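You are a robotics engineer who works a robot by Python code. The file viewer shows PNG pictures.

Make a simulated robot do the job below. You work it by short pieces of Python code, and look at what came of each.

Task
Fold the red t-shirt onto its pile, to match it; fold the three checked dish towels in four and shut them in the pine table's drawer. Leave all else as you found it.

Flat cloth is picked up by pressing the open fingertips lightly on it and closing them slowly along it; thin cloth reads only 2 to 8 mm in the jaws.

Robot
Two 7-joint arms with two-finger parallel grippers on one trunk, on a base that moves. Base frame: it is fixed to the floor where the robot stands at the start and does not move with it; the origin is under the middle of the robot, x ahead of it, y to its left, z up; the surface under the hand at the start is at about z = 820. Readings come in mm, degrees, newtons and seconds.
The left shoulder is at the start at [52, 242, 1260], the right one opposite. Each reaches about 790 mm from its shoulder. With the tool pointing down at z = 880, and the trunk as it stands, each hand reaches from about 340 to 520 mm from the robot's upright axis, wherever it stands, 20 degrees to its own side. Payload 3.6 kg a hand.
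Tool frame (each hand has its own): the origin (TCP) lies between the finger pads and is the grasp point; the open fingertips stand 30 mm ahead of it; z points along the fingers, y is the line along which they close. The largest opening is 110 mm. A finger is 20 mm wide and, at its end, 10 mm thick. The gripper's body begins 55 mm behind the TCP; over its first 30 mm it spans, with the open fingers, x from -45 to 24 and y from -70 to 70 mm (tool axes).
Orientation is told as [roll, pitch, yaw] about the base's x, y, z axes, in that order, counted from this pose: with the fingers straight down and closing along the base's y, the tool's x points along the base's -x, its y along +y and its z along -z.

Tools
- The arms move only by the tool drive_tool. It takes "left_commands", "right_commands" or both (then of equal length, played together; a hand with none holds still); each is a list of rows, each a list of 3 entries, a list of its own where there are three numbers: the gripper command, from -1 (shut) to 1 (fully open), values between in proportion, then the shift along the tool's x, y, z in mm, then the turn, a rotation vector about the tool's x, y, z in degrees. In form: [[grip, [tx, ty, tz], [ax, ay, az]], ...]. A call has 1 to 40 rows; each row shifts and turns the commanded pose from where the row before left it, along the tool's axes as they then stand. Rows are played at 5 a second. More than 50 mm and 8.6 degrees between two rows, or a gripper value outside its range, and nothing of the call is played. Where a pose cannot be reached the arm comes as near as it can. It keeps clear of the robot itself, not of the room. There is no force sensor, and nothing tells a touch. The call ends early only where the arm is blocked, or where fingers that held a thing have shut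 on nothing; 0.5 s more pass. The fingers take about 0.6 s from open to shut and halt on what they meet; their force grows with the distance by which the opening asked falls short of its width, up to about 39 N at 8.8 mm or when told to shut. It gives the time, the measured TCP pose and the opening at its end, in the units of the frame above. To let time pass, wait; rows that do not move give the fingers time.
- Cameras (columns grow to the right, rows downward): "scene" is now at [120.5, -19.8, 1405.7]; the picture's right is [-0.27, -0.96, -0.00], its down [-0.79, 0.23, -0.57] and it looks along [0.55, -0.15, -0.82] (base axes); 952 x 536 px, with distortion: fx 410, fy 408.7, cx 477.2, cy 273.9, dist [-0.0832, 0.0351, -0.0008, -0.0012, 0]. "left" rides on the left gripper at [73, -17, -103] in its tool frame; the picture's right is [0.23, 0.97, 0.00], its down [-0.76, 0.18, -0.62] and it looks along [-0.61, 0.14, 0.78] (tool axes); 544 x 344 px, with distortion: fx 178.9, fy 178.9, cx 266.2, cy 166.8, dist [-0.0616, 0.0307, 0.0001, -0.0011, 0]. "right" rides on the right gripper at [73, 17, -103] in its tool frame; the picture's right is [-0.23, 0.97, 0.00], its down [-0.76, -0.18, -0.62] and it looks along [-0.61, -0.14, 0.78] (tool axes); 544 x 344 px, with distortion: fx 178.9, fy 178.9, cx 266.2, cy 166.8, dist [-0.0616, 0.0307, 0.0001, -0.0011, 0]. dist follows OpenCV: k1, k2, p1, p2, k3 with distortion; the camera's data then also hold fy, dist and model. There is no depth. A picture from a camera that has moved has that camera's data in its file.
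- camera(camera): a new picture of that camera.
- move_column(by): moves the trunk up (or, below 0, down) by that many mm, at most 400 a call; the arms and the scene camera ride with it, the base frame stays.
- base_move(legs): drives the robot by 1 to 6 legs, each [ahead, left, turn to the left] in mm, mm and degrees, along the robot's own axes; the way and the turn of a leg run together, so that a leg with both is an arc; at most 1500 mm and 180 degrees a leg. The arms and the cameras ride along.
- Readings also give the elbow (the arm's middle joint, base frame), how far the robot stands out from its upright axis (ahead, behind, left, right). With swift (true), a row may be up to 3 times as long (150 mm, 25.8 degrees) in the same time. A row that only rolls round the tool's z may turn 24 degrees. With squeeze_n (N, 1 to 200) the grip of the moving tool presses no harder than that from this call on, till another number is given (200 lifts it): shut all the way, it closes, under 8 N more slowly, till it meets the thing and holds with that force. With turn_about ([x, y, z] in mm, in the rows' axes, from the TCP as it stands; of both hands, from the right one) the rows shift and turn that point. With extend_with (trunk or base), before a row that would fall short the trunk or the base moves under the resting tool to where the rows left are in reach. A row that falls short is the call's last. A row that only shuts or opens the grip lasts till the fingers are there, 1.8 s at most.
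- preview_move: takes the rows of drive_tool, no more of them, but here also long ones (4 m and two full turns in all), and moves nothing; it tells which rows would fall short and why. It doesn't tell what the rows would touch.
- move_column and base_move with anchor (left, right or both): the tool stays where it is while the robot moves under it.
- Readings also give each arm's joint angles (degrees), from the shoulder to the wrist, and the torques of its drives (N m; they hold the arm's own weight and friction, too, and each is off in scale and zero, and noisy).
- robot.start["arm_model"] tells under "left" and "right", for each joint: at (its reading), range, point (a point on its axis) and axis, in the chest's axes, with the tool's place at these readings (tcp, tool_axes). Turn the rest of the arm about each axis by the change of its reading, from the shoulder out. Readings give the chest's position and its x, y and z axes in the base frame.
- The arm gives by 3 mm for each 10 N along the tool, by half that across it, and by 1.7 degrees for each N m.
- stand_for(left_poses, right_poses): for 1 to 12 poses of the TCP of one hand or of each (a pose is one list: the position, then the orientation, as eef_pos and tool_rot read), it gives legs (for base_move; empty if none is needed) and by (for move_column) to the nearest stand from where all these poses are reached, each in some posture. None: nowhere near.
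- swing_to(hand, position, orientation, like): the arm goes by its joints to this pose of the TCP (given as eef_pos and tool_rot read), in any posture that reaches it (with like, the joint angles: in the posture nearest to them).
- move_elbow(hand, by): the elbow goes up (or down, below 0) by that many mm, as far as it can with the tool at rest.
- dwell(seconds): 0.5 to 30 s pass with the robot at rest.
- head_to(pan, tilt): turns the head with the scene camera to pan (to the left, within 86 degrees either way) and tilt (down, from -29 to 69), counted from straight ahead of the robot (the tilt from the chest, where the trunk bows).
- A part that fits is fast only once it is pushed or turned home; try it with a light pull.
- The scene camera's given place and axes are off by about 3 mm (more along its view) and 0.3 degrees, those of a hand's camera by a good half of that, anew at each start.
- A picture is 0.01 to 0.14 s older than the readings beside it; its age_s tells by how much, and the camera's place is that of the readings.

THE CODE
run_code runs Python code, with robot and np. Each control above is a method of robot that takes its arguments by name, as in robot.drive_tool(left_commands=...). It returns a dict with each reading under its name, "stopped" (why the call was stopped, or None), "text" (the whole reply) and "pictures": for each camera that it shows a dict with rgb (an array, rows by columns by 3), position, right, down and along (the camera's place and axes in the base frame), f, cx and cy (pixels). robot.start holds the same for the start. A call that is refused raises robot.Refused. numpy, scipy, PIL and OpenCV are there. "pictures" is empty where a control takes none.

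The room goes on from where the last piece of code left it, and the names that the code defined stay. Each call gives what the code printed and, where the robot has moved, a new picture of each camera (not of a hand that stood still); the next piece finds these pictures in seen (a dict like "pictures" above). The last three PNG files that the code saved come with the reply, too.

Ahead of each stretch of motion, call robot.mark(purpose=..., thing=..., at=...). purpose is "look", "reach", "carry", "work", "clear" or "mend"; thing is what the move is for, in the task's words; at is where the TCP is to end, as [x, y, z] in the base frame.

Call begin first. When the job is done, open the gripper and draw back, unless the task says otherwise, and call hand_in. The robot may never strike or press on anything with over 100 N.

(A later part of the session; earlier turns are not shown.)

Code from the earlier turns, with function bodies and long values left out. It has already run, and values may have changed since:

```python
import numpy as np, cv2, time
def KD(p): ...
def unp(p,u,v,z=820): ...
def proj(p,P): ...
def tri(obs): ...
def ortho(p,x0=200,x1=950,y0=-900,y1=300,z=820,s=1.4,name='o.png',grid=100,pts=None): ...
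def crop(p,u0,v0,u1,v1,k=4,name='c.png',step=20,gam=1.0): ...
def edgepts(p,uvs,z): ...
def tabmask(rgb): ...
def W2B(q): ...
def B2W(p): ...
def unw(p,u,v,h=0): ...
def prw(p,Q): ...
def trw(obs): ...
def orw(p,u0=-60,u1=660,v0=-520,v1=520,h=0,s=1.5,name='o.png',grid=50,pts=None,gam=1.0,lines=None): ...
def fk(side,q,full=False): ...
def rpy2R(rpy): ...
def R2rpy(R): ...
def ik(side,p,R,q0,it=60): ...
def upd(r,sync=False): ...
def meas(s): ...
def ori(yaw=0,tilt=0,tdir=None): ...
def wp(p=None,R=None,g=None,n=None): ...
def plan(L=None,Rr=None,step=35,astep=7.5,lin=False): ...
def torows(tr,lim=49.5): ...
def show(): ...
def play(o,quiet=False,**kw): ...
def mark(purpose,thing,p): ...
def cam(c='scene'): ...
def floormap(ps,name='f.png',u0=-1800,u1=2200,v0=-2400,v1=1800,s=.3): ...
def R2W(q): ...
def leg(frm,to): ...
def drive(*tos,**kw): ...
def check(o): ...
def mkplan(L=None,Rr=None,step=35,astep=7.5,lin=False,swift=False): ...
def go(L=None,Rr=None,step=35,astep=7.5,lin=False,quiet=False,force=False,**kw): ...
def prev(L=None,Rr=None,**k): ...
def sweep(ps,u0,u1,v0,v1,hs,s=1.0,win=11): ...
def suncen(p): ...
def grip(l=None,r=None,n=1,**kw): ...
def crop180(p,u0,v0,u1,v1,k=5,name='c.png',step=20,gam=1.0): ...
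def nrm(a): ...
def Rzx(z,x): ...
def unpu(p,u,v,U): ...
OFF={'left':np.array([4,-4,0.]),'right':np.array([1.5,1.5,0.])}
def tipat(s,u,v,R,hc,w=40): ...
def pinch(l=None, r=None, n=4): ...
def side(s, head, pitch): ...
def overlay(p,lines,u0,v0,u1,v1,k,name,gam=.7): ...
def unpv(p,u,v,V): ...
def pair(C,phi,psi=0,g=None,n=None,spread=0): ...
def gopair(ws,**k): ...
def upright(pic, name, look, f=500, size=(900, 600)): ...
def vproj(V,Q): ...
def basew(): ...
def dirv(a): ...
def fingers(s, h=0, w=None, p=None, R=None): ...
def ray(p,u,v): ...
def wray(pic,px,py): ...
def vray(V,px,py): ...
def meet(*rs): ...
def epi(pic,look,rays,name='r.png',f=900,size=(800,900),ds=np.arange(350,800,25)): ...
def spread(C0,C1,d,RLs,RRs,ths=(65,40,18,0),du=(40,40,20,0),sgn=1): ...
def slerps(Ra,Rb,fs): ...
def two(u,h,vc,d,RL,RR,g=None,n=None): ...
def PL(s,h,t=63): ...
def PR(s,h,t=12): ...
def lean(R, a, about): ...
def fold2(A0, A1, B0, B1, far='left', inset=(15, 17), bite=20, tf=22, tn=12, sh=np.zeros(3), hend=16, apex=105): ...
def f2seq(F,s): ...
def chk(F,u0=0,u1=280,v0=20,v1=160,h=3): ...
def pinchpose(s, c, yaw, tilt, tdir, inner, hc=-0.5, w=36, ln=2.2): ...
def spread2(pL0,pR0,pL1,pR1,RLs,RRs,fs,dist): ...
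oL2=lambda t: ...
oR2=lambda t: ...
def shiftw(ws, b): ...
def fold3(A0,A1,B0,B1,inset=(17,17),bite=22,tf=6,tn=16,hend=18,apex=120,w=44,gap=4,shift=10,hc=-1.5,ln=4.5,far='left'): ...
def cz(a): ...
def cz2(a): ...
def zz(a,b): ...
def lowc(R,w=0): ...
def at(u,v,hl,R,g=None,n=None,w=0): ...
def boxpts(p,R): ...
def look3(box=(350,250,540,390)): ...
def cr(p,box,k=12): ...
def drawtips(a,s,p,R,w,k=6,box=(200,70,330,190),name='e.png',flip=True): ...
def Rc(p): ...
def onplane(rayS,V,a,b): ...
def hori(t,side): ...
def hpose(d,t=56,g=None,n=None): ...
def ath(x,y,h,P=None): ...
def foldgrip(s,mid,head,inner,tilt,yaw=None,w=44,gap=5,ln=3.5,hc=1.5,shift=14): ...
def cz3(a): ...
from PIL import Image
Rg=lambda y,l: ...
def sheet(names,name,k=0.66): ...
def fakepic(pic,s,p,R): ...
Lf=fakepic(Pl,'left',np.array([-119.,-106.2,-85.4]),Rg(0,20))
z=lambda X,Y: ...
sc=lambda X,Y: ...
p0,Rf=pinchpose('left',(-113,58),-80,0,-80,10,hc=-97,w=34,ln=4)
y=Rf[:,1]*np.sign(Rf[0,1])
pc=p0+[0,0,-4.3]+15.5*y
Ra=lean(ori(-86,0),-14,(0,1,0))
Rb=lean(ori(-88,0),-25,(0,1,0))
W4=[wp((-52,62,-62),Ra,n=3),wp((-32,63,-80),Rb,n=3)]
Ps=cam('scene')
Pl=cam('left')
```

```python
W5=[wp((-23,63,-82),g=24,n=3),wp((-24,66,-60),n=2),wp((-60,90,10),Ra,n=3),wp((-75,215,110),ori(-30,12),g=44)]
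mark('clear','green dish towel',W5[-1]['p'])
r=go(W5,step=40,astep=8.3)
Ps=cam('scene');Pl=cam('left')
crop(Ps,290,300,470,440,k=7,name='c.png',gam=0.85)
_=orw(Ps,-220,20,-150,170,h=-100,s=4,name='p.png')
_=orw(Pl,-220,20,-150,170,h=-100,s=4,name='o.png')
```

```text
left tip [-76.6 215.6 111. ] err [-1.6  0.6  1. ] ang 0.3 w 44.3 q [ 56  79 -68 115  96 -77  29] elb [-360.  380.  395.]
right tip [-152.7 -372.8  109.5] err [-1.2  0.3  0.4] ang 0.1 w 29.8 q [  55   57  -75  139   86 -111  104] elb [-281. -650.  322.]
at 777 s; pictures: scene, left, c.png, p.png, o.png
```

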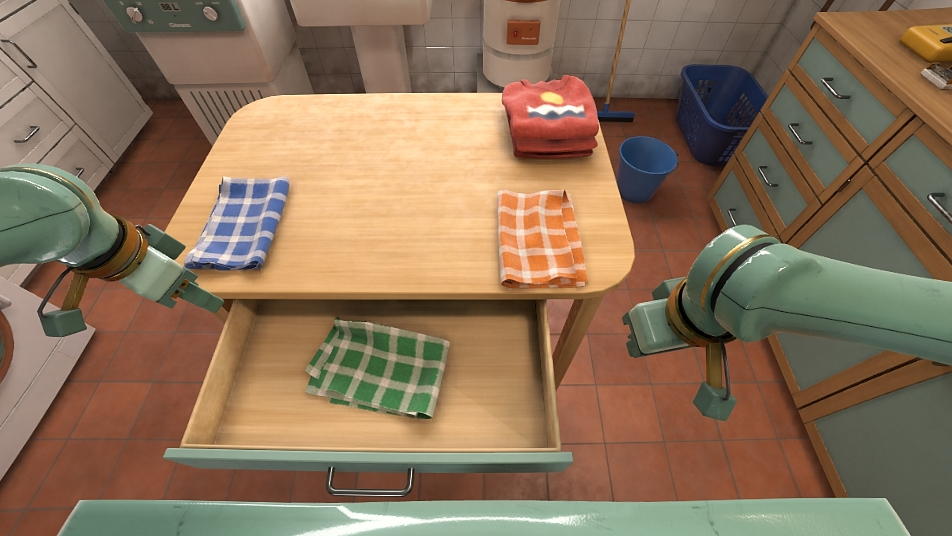

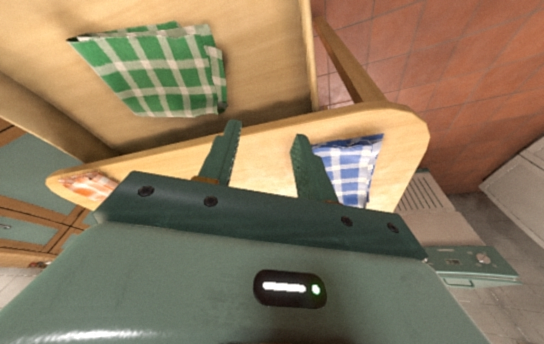

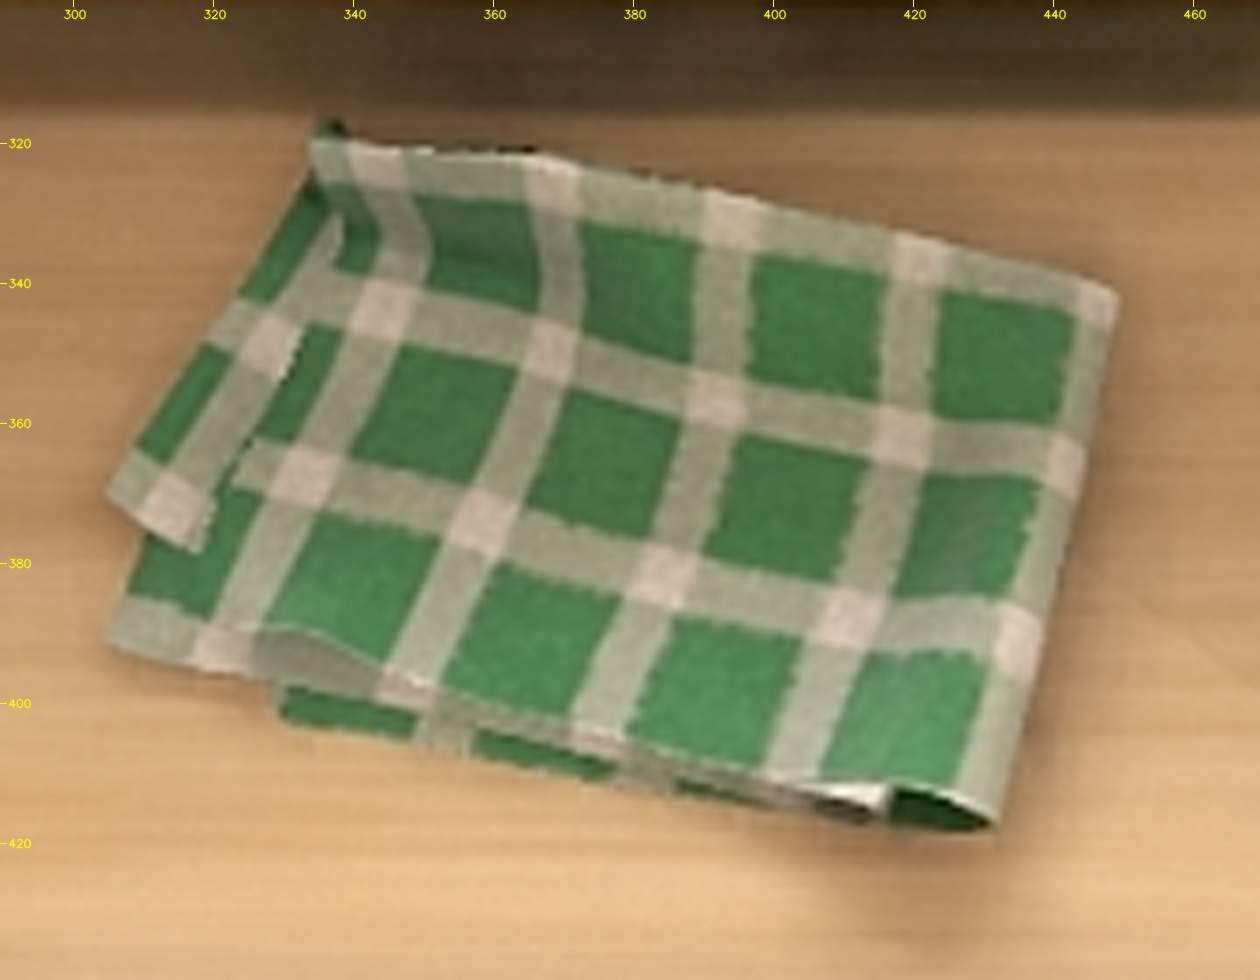

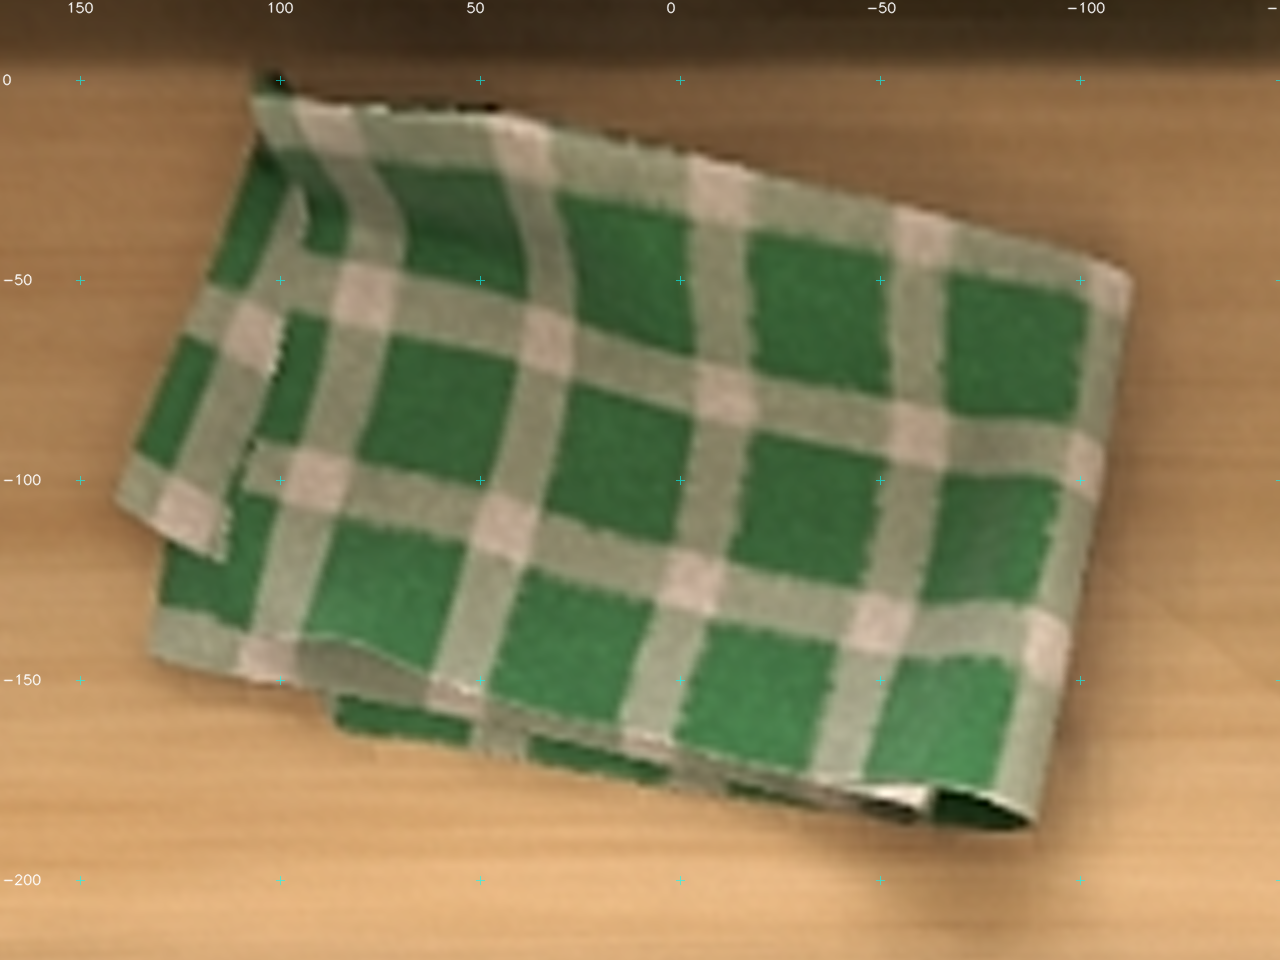

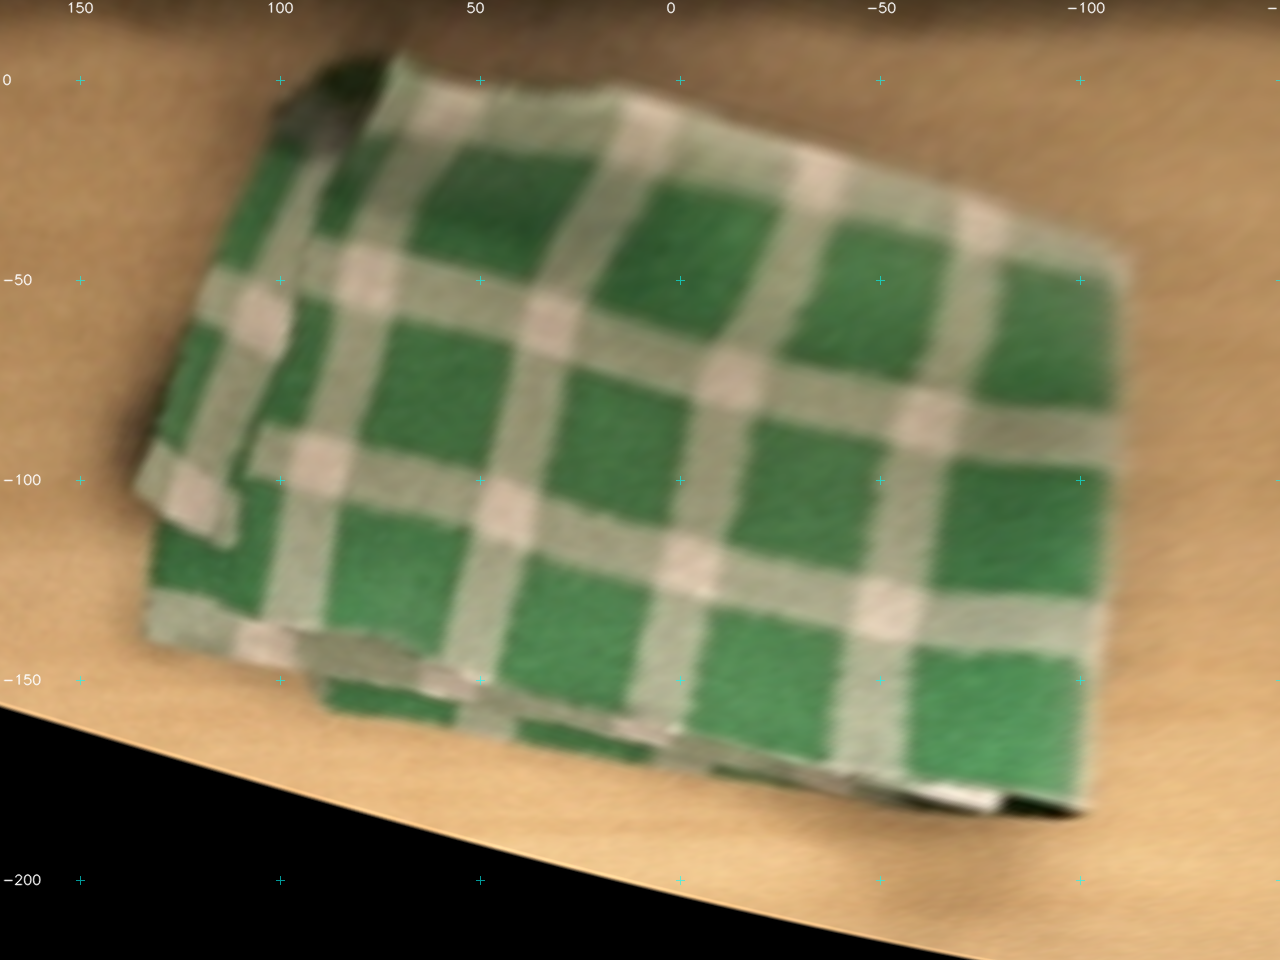

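```python
print('back corner',ath(361,189.5,-108,Lf))
Rp=ori(-12,10); c0=np.array([-137,-1])+OFF['right'][:2]
pre=[wp((-140,-150,70),ori(-5,12),g=60),at(*c0,-70,Rp),at(*c0,-100,Rp,n=3)]
rest=[at(-140,-163,-104,ori(0,10)),at(-15,-163,-104,ori(0,36))]
if prev(None,pre+rest):
    mark('reach','green dish towel',pre[-1]['p'])
    r=go(None,pre,step=40)
    Ps=cam('scene');Pr=cam('right'); drawtips(Pr,'right',*meas('right'),60,k=4,box=(130,20,430,200),name='e.png')
```

```text
back corner [ 169.8  265.  -108. ]
25 rows: right hand would fall short: row 13, 16 (row 13: the arm would meet the robot's body; short by 17.0 mm and 1.0 degrees; another posture of the arm reaches the last pose; with extend_with the robot looks for a place from which the rows are in reach)
at 777 s; pictures: scene
```

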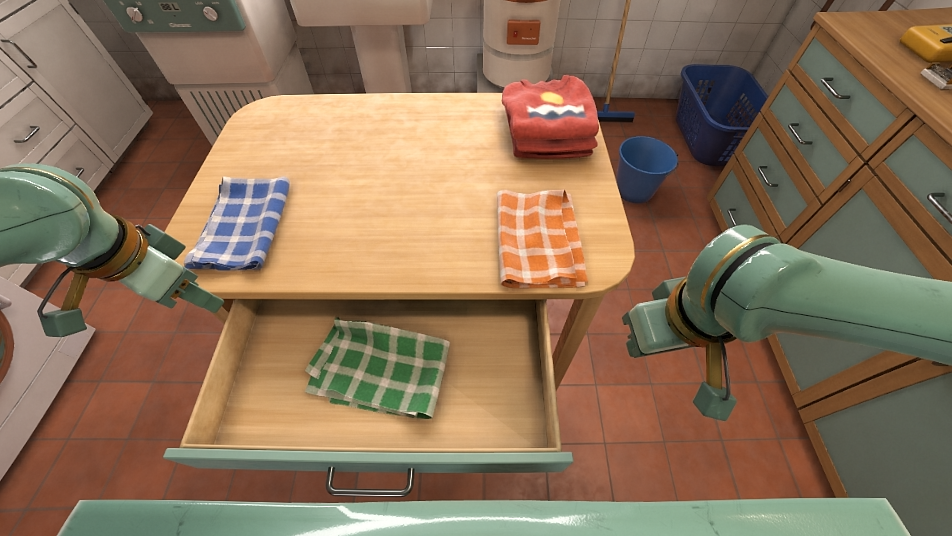

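```python
for vv in(-15,-25,-35):
    c0=np.array([-137+(vv+1)*0.21,vv])+OFF['right'][:2]
    pre=[wp((-140,-150,70),ori(-5,12),g=46),at(*c0,-70,Rp),at(*c0,-104,Rp,n=3)]
    rest=[at(-140,-163+vv,-104,ori(0,10)),at(-15,-163+vv,-104,ori(0,36))]
    prev(None,pre+rest)
```

```text
25 rows: right hand would fall short: row 15, 16 (row 15: the arm would meet the robot's body; short by 7.0 mm and 0.0 degrees; another posture of the arm reaches the last pose; with extend_with the robot looks for a place from which the rows are in reach)
25 rows: every row is in reach
25 rows: every row is in reach
at 777 s; pictures: scene
```

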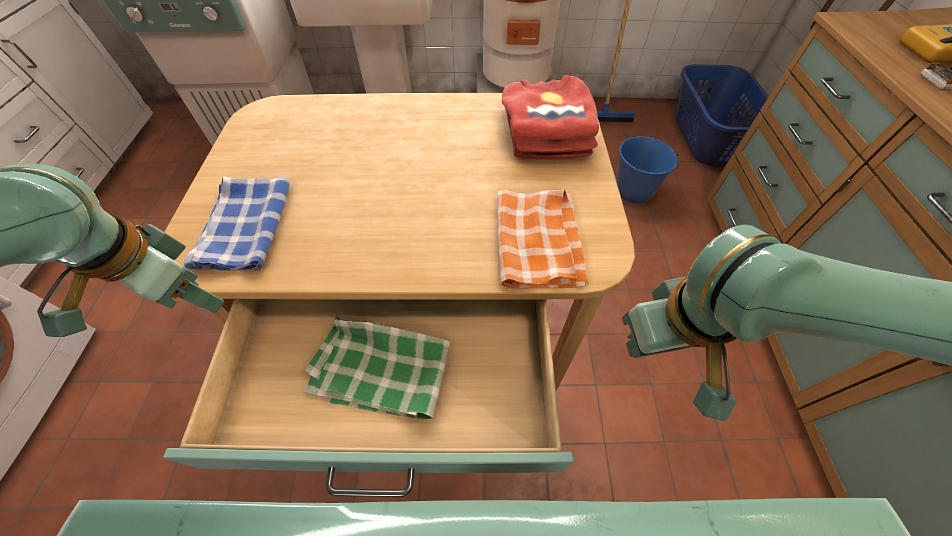

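```python
c0=np.array([-142,-27])+OFF['right'][:2]
pre=[wp((-140,-160,60),ori(-5,12),g=44),at(*c0,-65,Rp),at(*c0,-101,Rp,n=3)]
mark('reach','green dish towel',pre[-1]['p'])
r=go(None,pre,step=40)
Ps=cam('scene');Pr=cam('right'); drawtips(Pr,'right',*meas('right'),44,k=4,box=(130,20,430,200),name='e.png')
```

```text
left tip [-77.2 214.8 111.8] err [-2.2 -0.2  1.8] ang 0.4 w 44.3 q [ 56  79 -68 115  96 -77  28] elb [-360.  380.  395.]
right tip [-141.7  -25.1  -94.9] err [-1.2  0.4  4.3] ang 0.2 w 44.0 q [ 48 -18 -97  53  62 -87 121] elb [-243. -278.  228.]
at 780 s; pictures: scene, right, e.png
```

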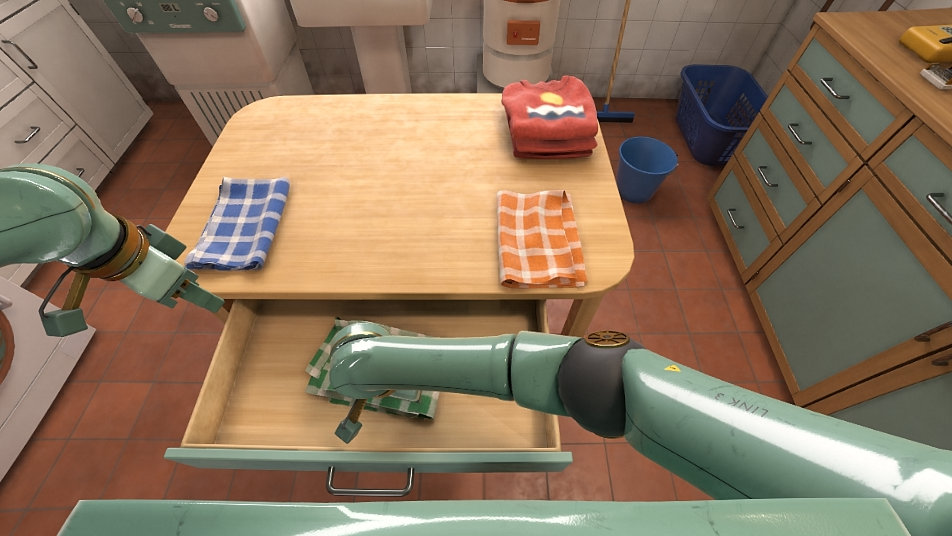

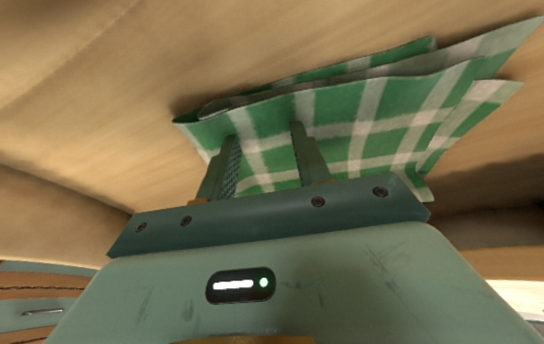

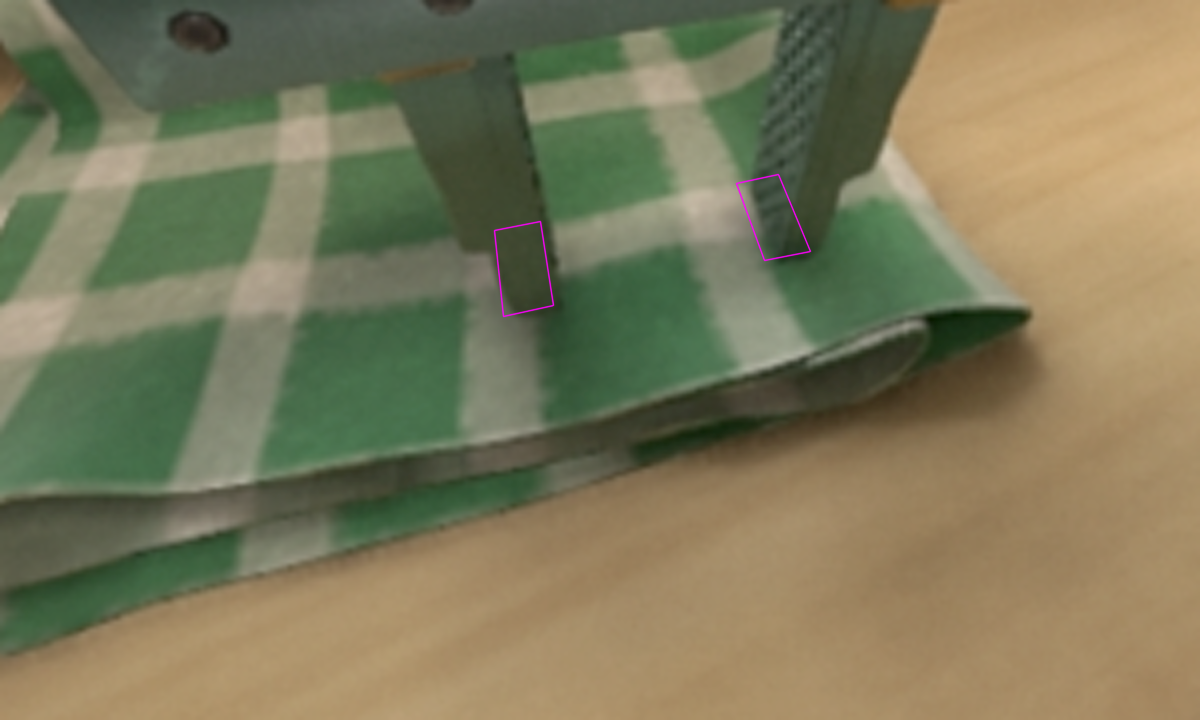

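```python
Pr0=Pr
mark('work','green dish towel',(-141,-188,-98))
r=go(None,[at(-140.5,-30,-99.3,Rp,n=1),at(-140,-72,-99.3,ori(-8,10),n=4)])
Ps=cam('scene');Pr=cam('right')
def two_r(a,b,name,box=(150,0,544,210),k=3):
    ims=[cv2.resize(x['rgb'][box[1]:box[3],box[0]:box[2]][::-1,::-1],None,fx=k,fy=k,interpolation=cv2.INTER_CUBIC) for x in(a,b)]
    Image.fromarray((255*(np.vstack(ims)/255.)**.8).astype(np.uint8)).save(name)
two_r(Pr0,Pr,'e.png')
```

```text
left tip [-76.4 215.2 111.4] err [-1.4  0.2  1.4] ang 0.3 w 44.3 q [ 56  79 -68 115  96 -78  29] elb [-360.  380.  395.]
right tip [-142.   -69.7  -95.2] err [-2.   2.3  2.3] ang 0.4 w 44.3 q [ 49  -8 -98  68  63 -89 122] elb [-225. -335.  219.]
at 782 s; pictures: scene, right, e.png
```

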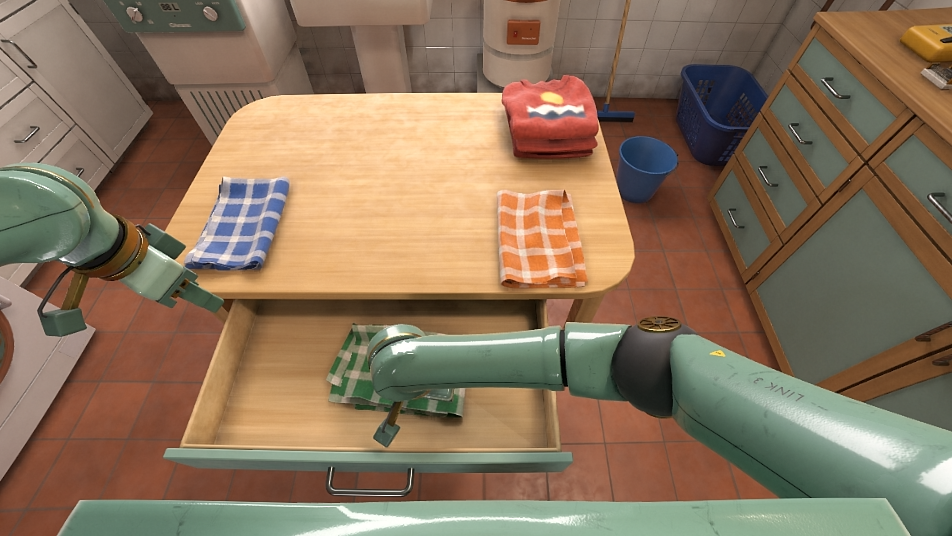

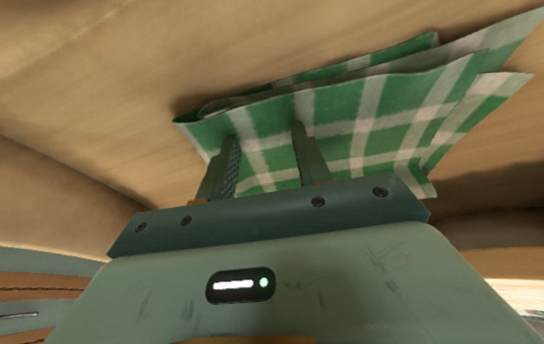

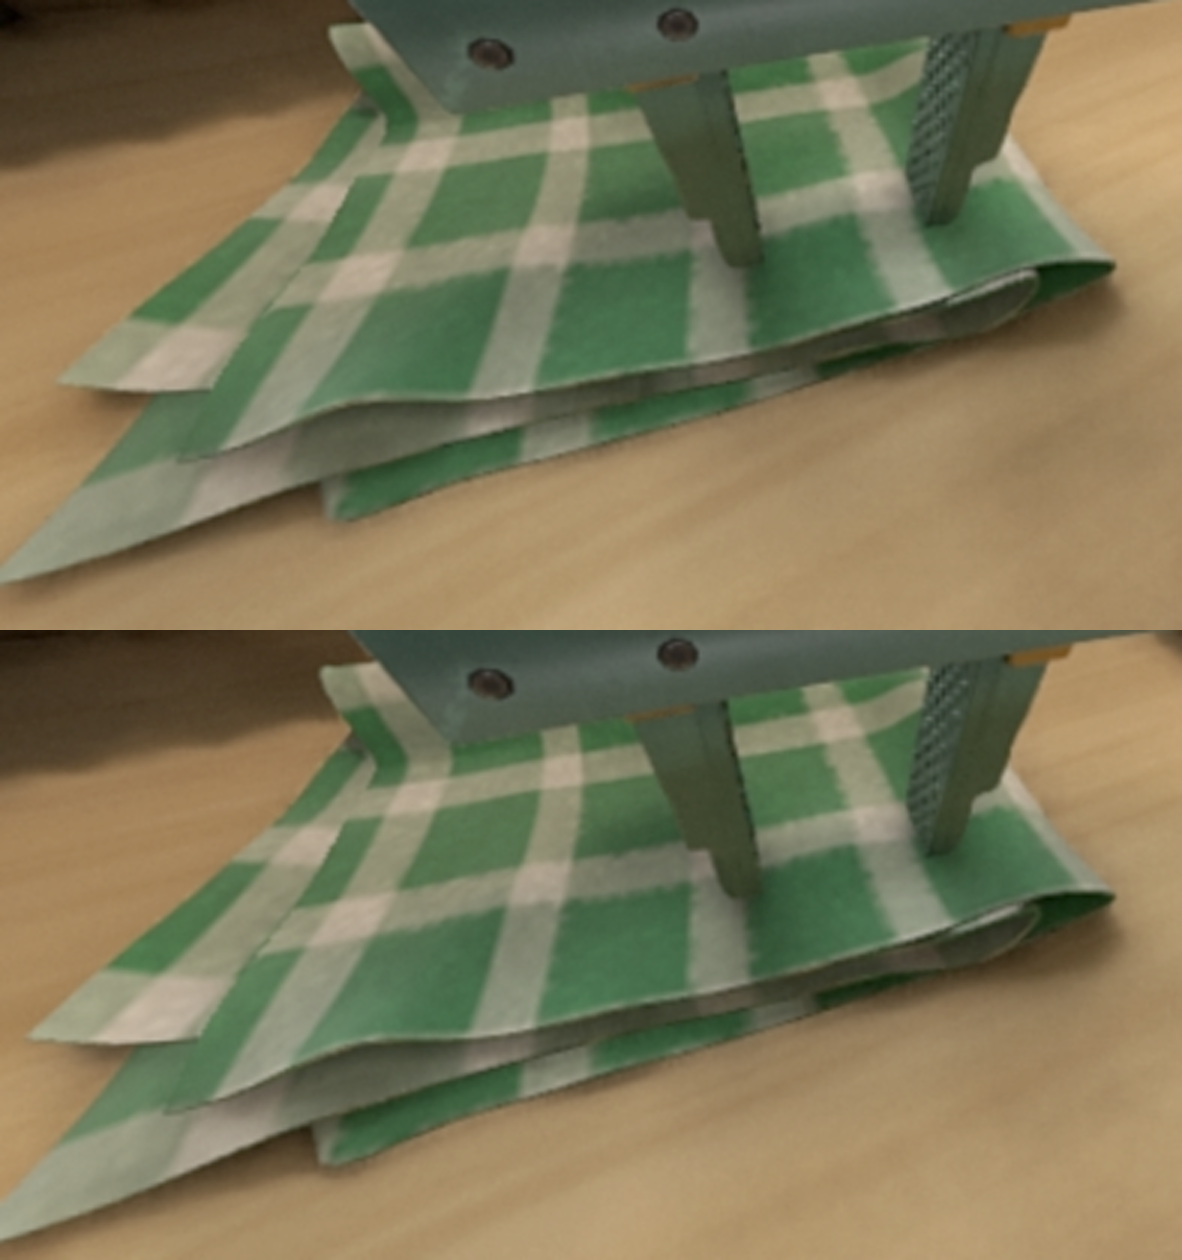

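```python
Pl=cam('left')
def avg(c,n=6):
    ps=[cam(c) for _ in range(n)]; q=dict(ps[0]); q['rgb']=np.mean([p['rgb'] for p in ps],0).astype(np.uint8); return q
Pr=avg('right'); Ps=avg('scene')
def zoom(p,box,k,name,flip=False,gam=.75):
    im=p['rgb'][box[1]:box[3],box[0]:box[2]]
    if flip: im=im[::-1,::-1]
    im=cv2.resize(im,None,fx=k,fy=k,interpolation=cv2.INTER_LANCZOS4).astype(np.float32)
    im=np.clip(im+1.0*(im-cv2.GaussianBlur(im,(0,0),k*1.2)),0,255)
    Image.fromarray((255*(im/255.)**gam).astype(np.uint8)).save(name)
zoom(Pr,(350,5,500,85),9,'e.png',True)
zoom(Ps,(320,365,400,420),14,'c.png')
zoom(Pl,(110,0,230,120),9,'l.png',True)
```

```text
at 782 s; pictures: e.png, c.png, l.png
```

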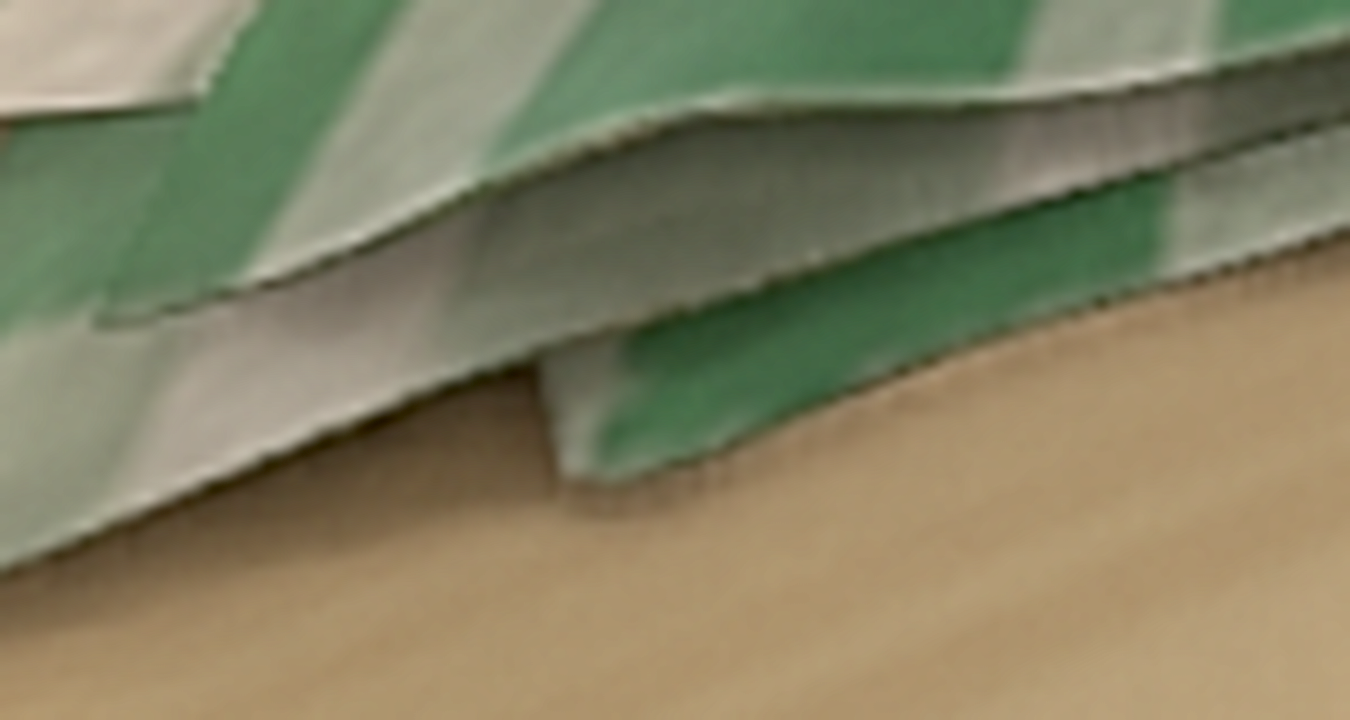

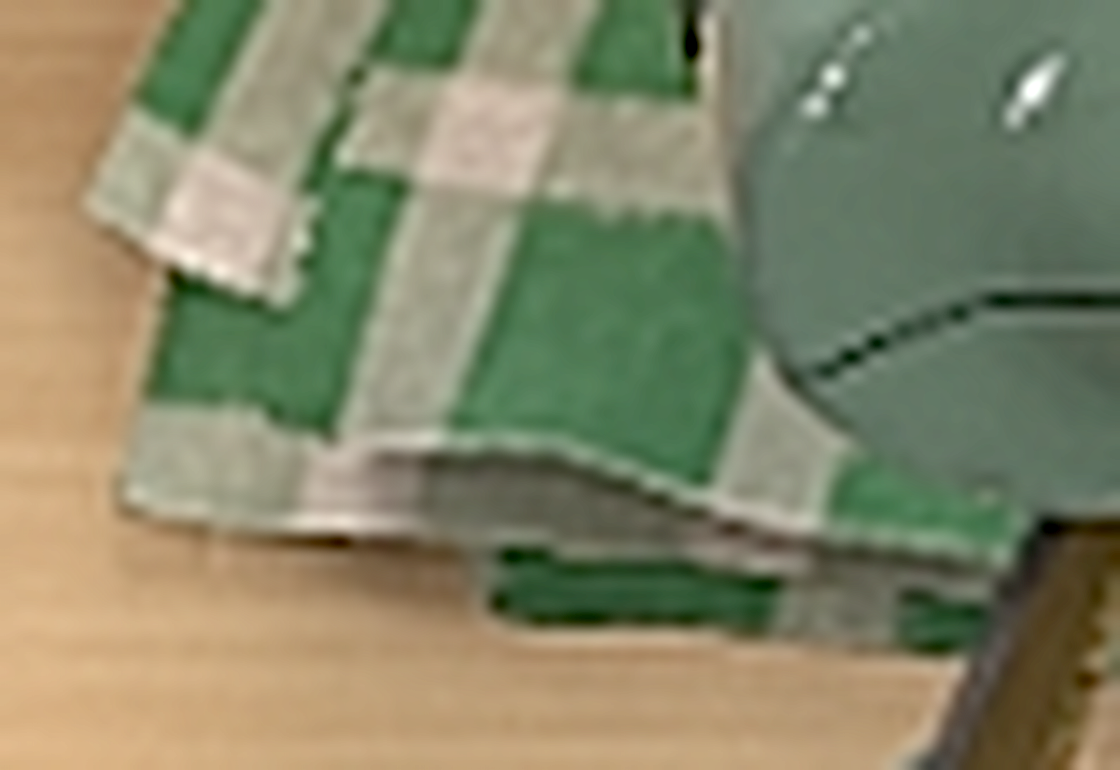

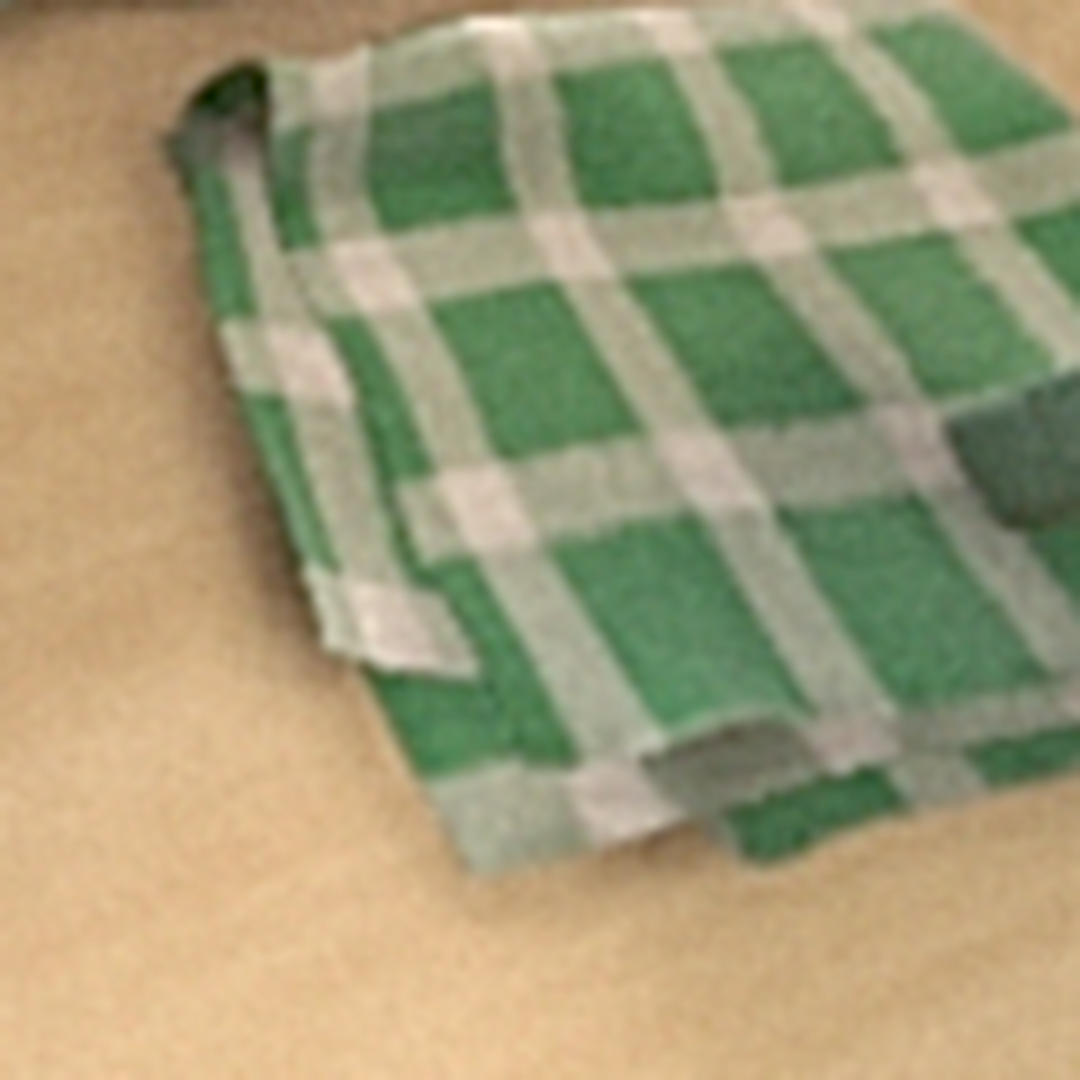

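```python
W6=[at(-139,-125,-99.3,ori(-3,10)),at(-138,-186,-99.3,ori(1,10))]
r=go(None,W6,step=18)
Pr1=cam('right')
W7=[at(-138,-186,-70,ori(1,10),n=2),wp((-120,-300,70),ori(0,15))]
mark('clear','green dish towel',W7[-1]['p'])
r=go(None,W7,step=40)
Ps=avg('scene',4);Pr=avg('right',4)
_=orw(Ps,-220,20,-290,30,h=-102,s=4,name='p.png')
zoom(Pr1,(150,0,544,210),3,'e.png',True)
```

```text
left tip [-76.3 215.3 111.2] err [-1.3  0.3  1.2] ang 0.3 w 44.3 q [ 56  79 -68 115  96 -77  28] elb [-360.  380.  395.]
right tip [-138.4 -183.9  -95.8] err [-0.4  2.1  1.7] ang 0.4 w 44.3 q [  52   14 -101   90   60  -85  114] elb [-211. -453.  227.]
left tip [-76.4 215.1 111.2] err [-1.4  0.1  1.2] ang 0.3 w 44.3 q [ 56  79 -68 115  96 -78  29] elb [-360.  380.  395.]
right tip [-121.9 -299.6   70.9] err [-1.9  0.4  0.9] ang 0.3 w 44.2 q [  69   41  -96  128   77 -102  123] elb [-208. -586.  323.]
at 786 s; pictures: scene, right, p.png, e.png
```

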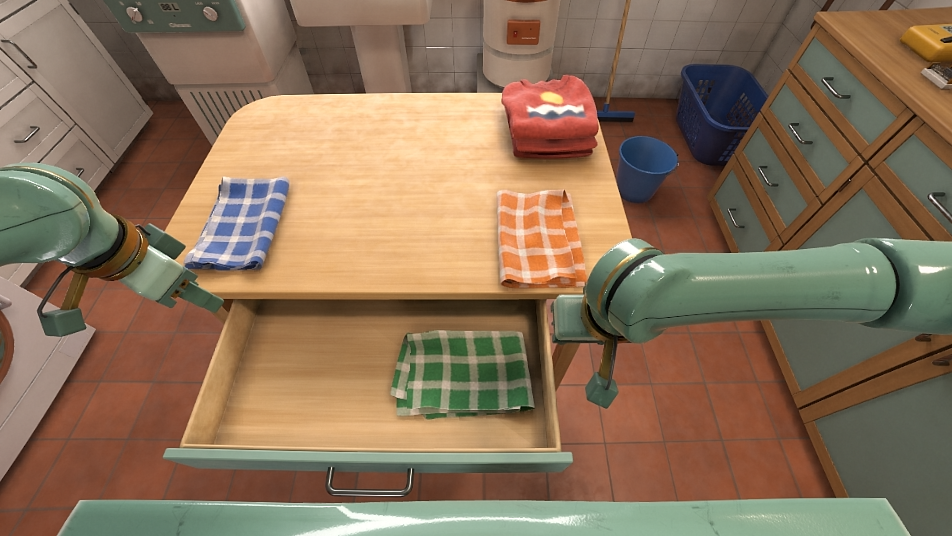

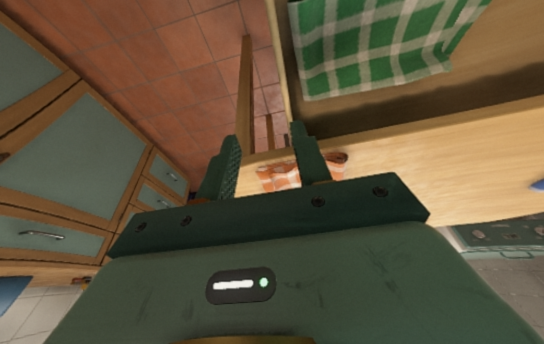

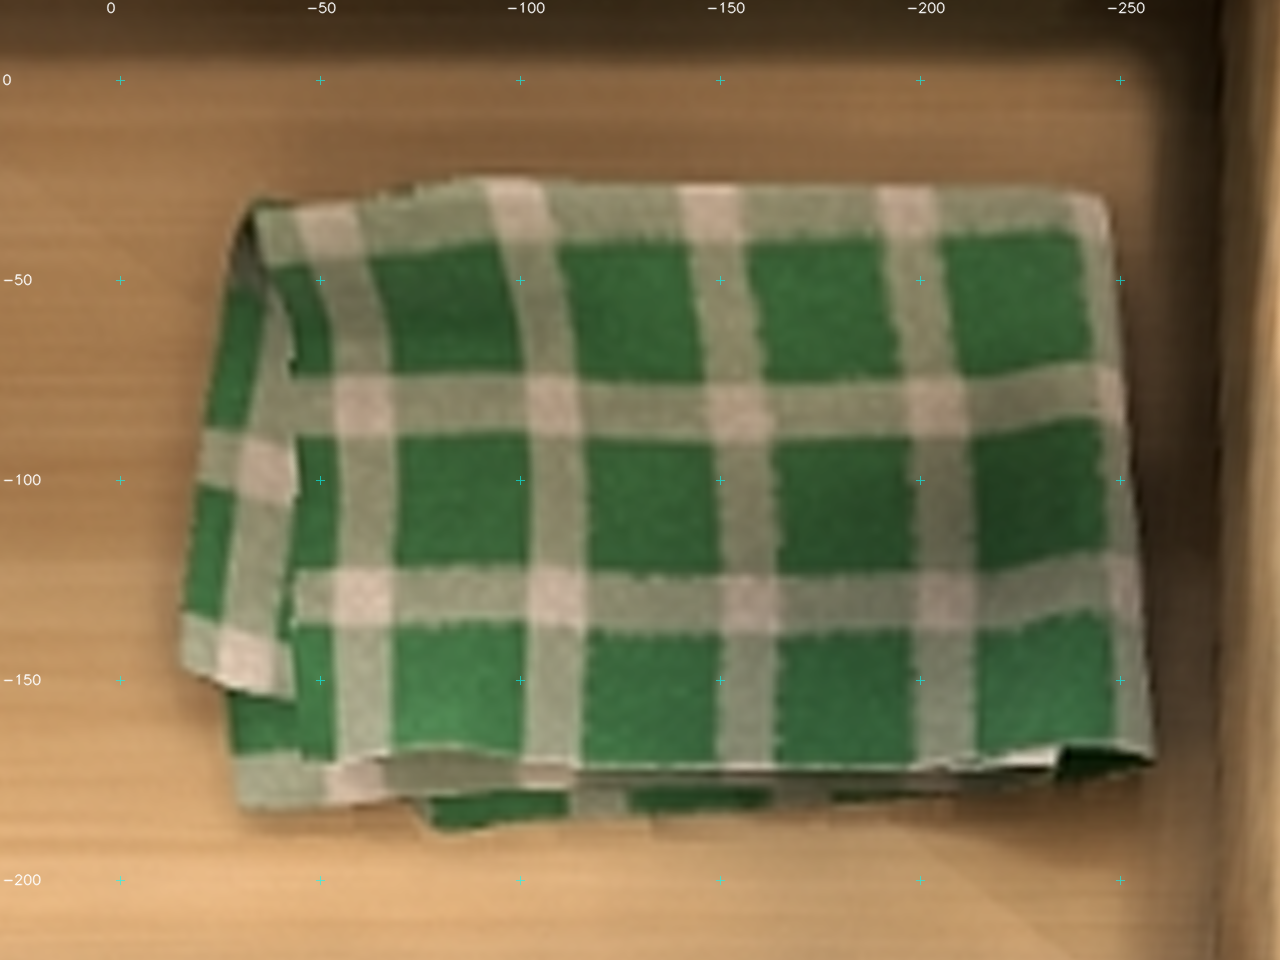

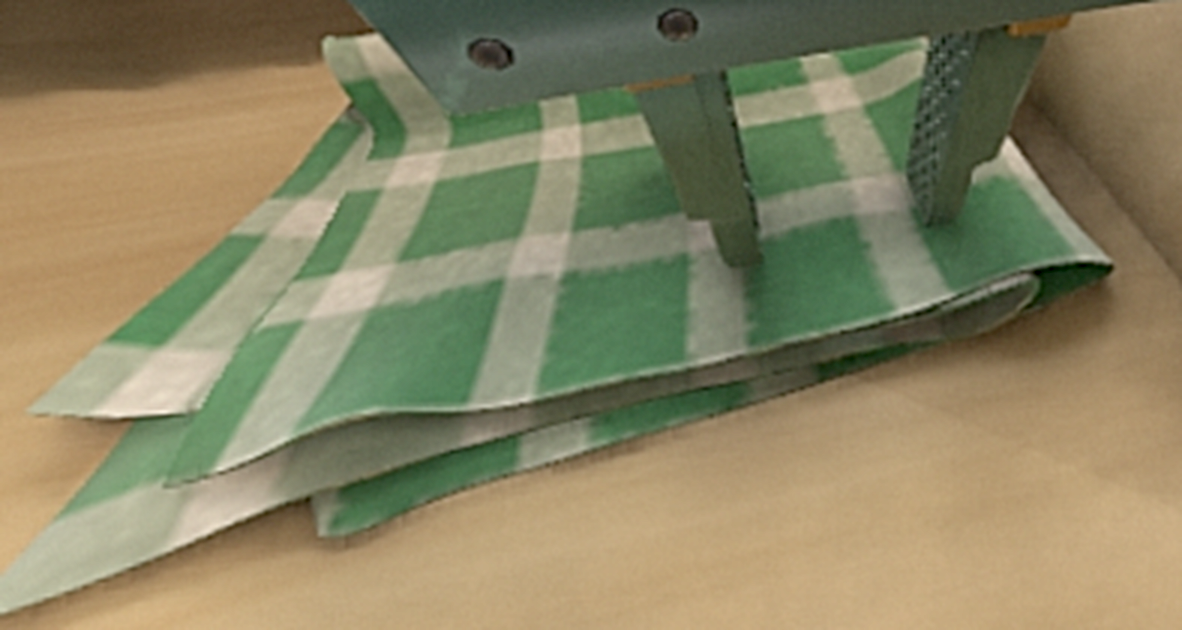

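```python
def Rl(a,yaw=-90): return lean(ori(yaw,0),-a,(0,1,0))   # a>0: hand leans toward the robot
oL=OFF['left']
pA=np.array([-174,-104,-99.])+oL
seq=[wp((-130,40,50),ori(-60,5),g=30),wp(pA+[0,0,45],Rl(0)),wp(pA,n=3)]
rest=[wp(pA+[50,0,-4],Rl(8)),wp(pA+[75,-8,50],Rl(8)),wp(pA+[70,-12,0],Rl(8)),wp((-35,-116,-98),Rl(25))]
if prev(seq+rest):
    mark('mend','green dish towel',pA)
    r=go(seq[:2]+[wp(pA+[0,0,12],n=2)],step=42,astep=8.4)
    Pl=avg('left',3); drawtips(Pl,'left',pA,Rl(0),30,k=5,box=(150,0,390,190),name='e.png')
```

```text
24 rows: every row is in reach
left tip [-171.2 -108.2  -86. ] err [-1.2 -0.2  1. ] ang 0.3 w 30.3 q [ 47  21 -92  96  70 -93  19] elb [-232.  163.  215.]
right tip [-121.8 -299.1   70.7] err [-1.8  0.9  0.7] ang 0.1 w 44.2 q [  69   40  -96  128   77 -102  123] elb [-207. -585.  324.]
at 788 s; pictures: scene, left, e.png
```

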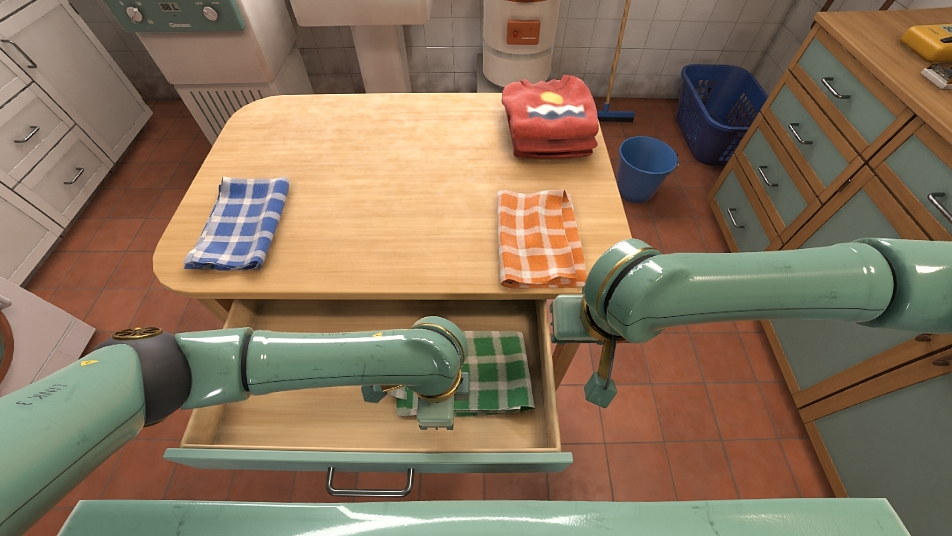

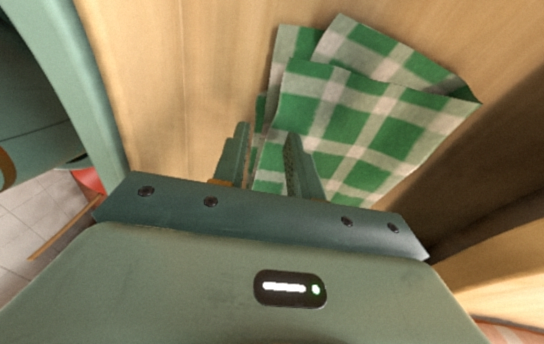

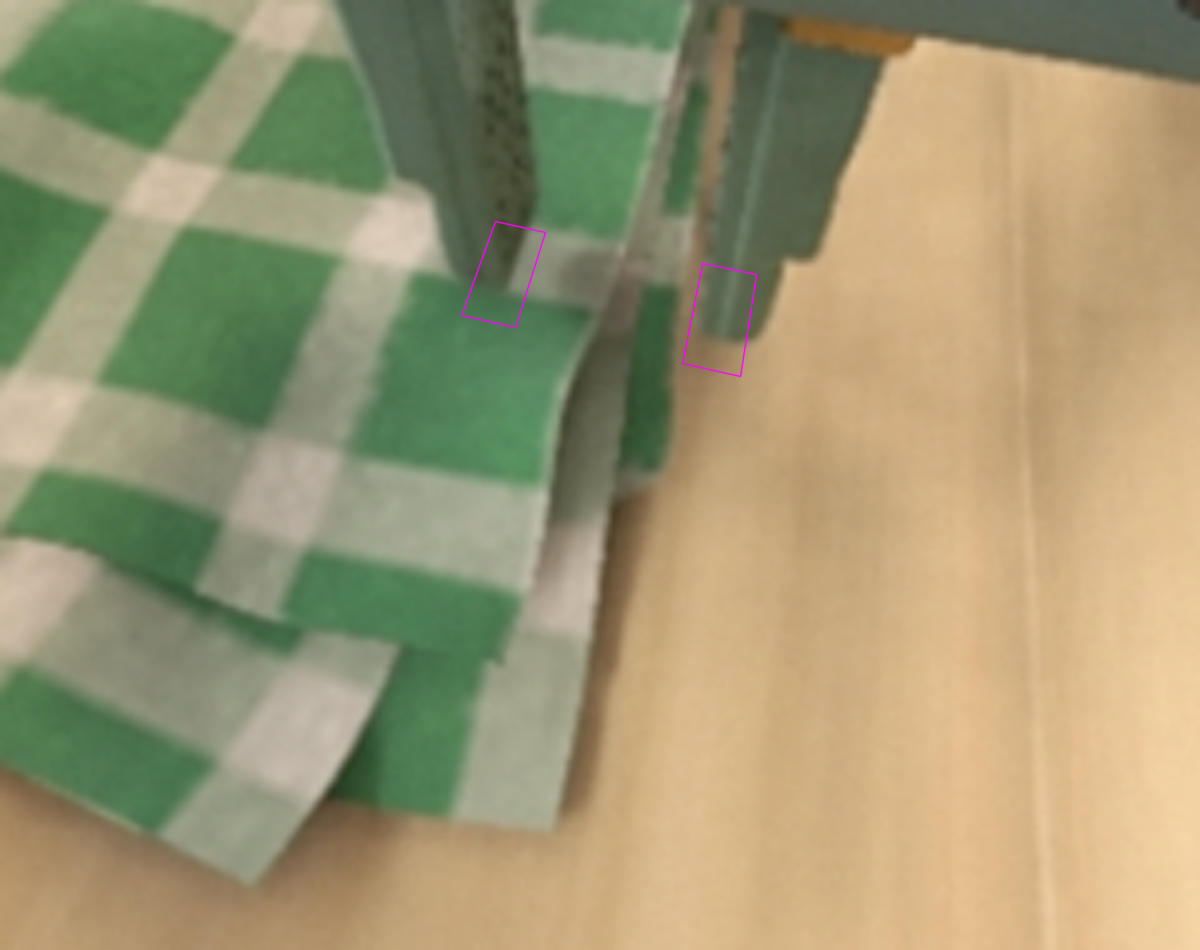

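```python
pA=pA+[-2.5,0,0]
r=go([wp(pA+[0,0,4],g=34,n=2),wp(pA+[0,0,-2],n=2)])
Pl=avg('left',3); drawtips(Pl,'left',*meas('left'),34,k=5,box=(150,0,390,190),name='e.png')
```

```text
left tip [-173.9 -108.3  -98.4] err [-1.4 -0.3  2.6] ang 0.3 w 34.2 q [ 46  20 -92  94  68 -91  18] elb [-236.  161.  211.]
right tip [-121.7 -299.    70.8] err [-1.7  1.   0.8] ang 0.1 w 44.2 q [  69   40  -96  128   77 -102  123] elb [-207. -585.  324.]
at 789 s; pictures: scene, left, e.png
```

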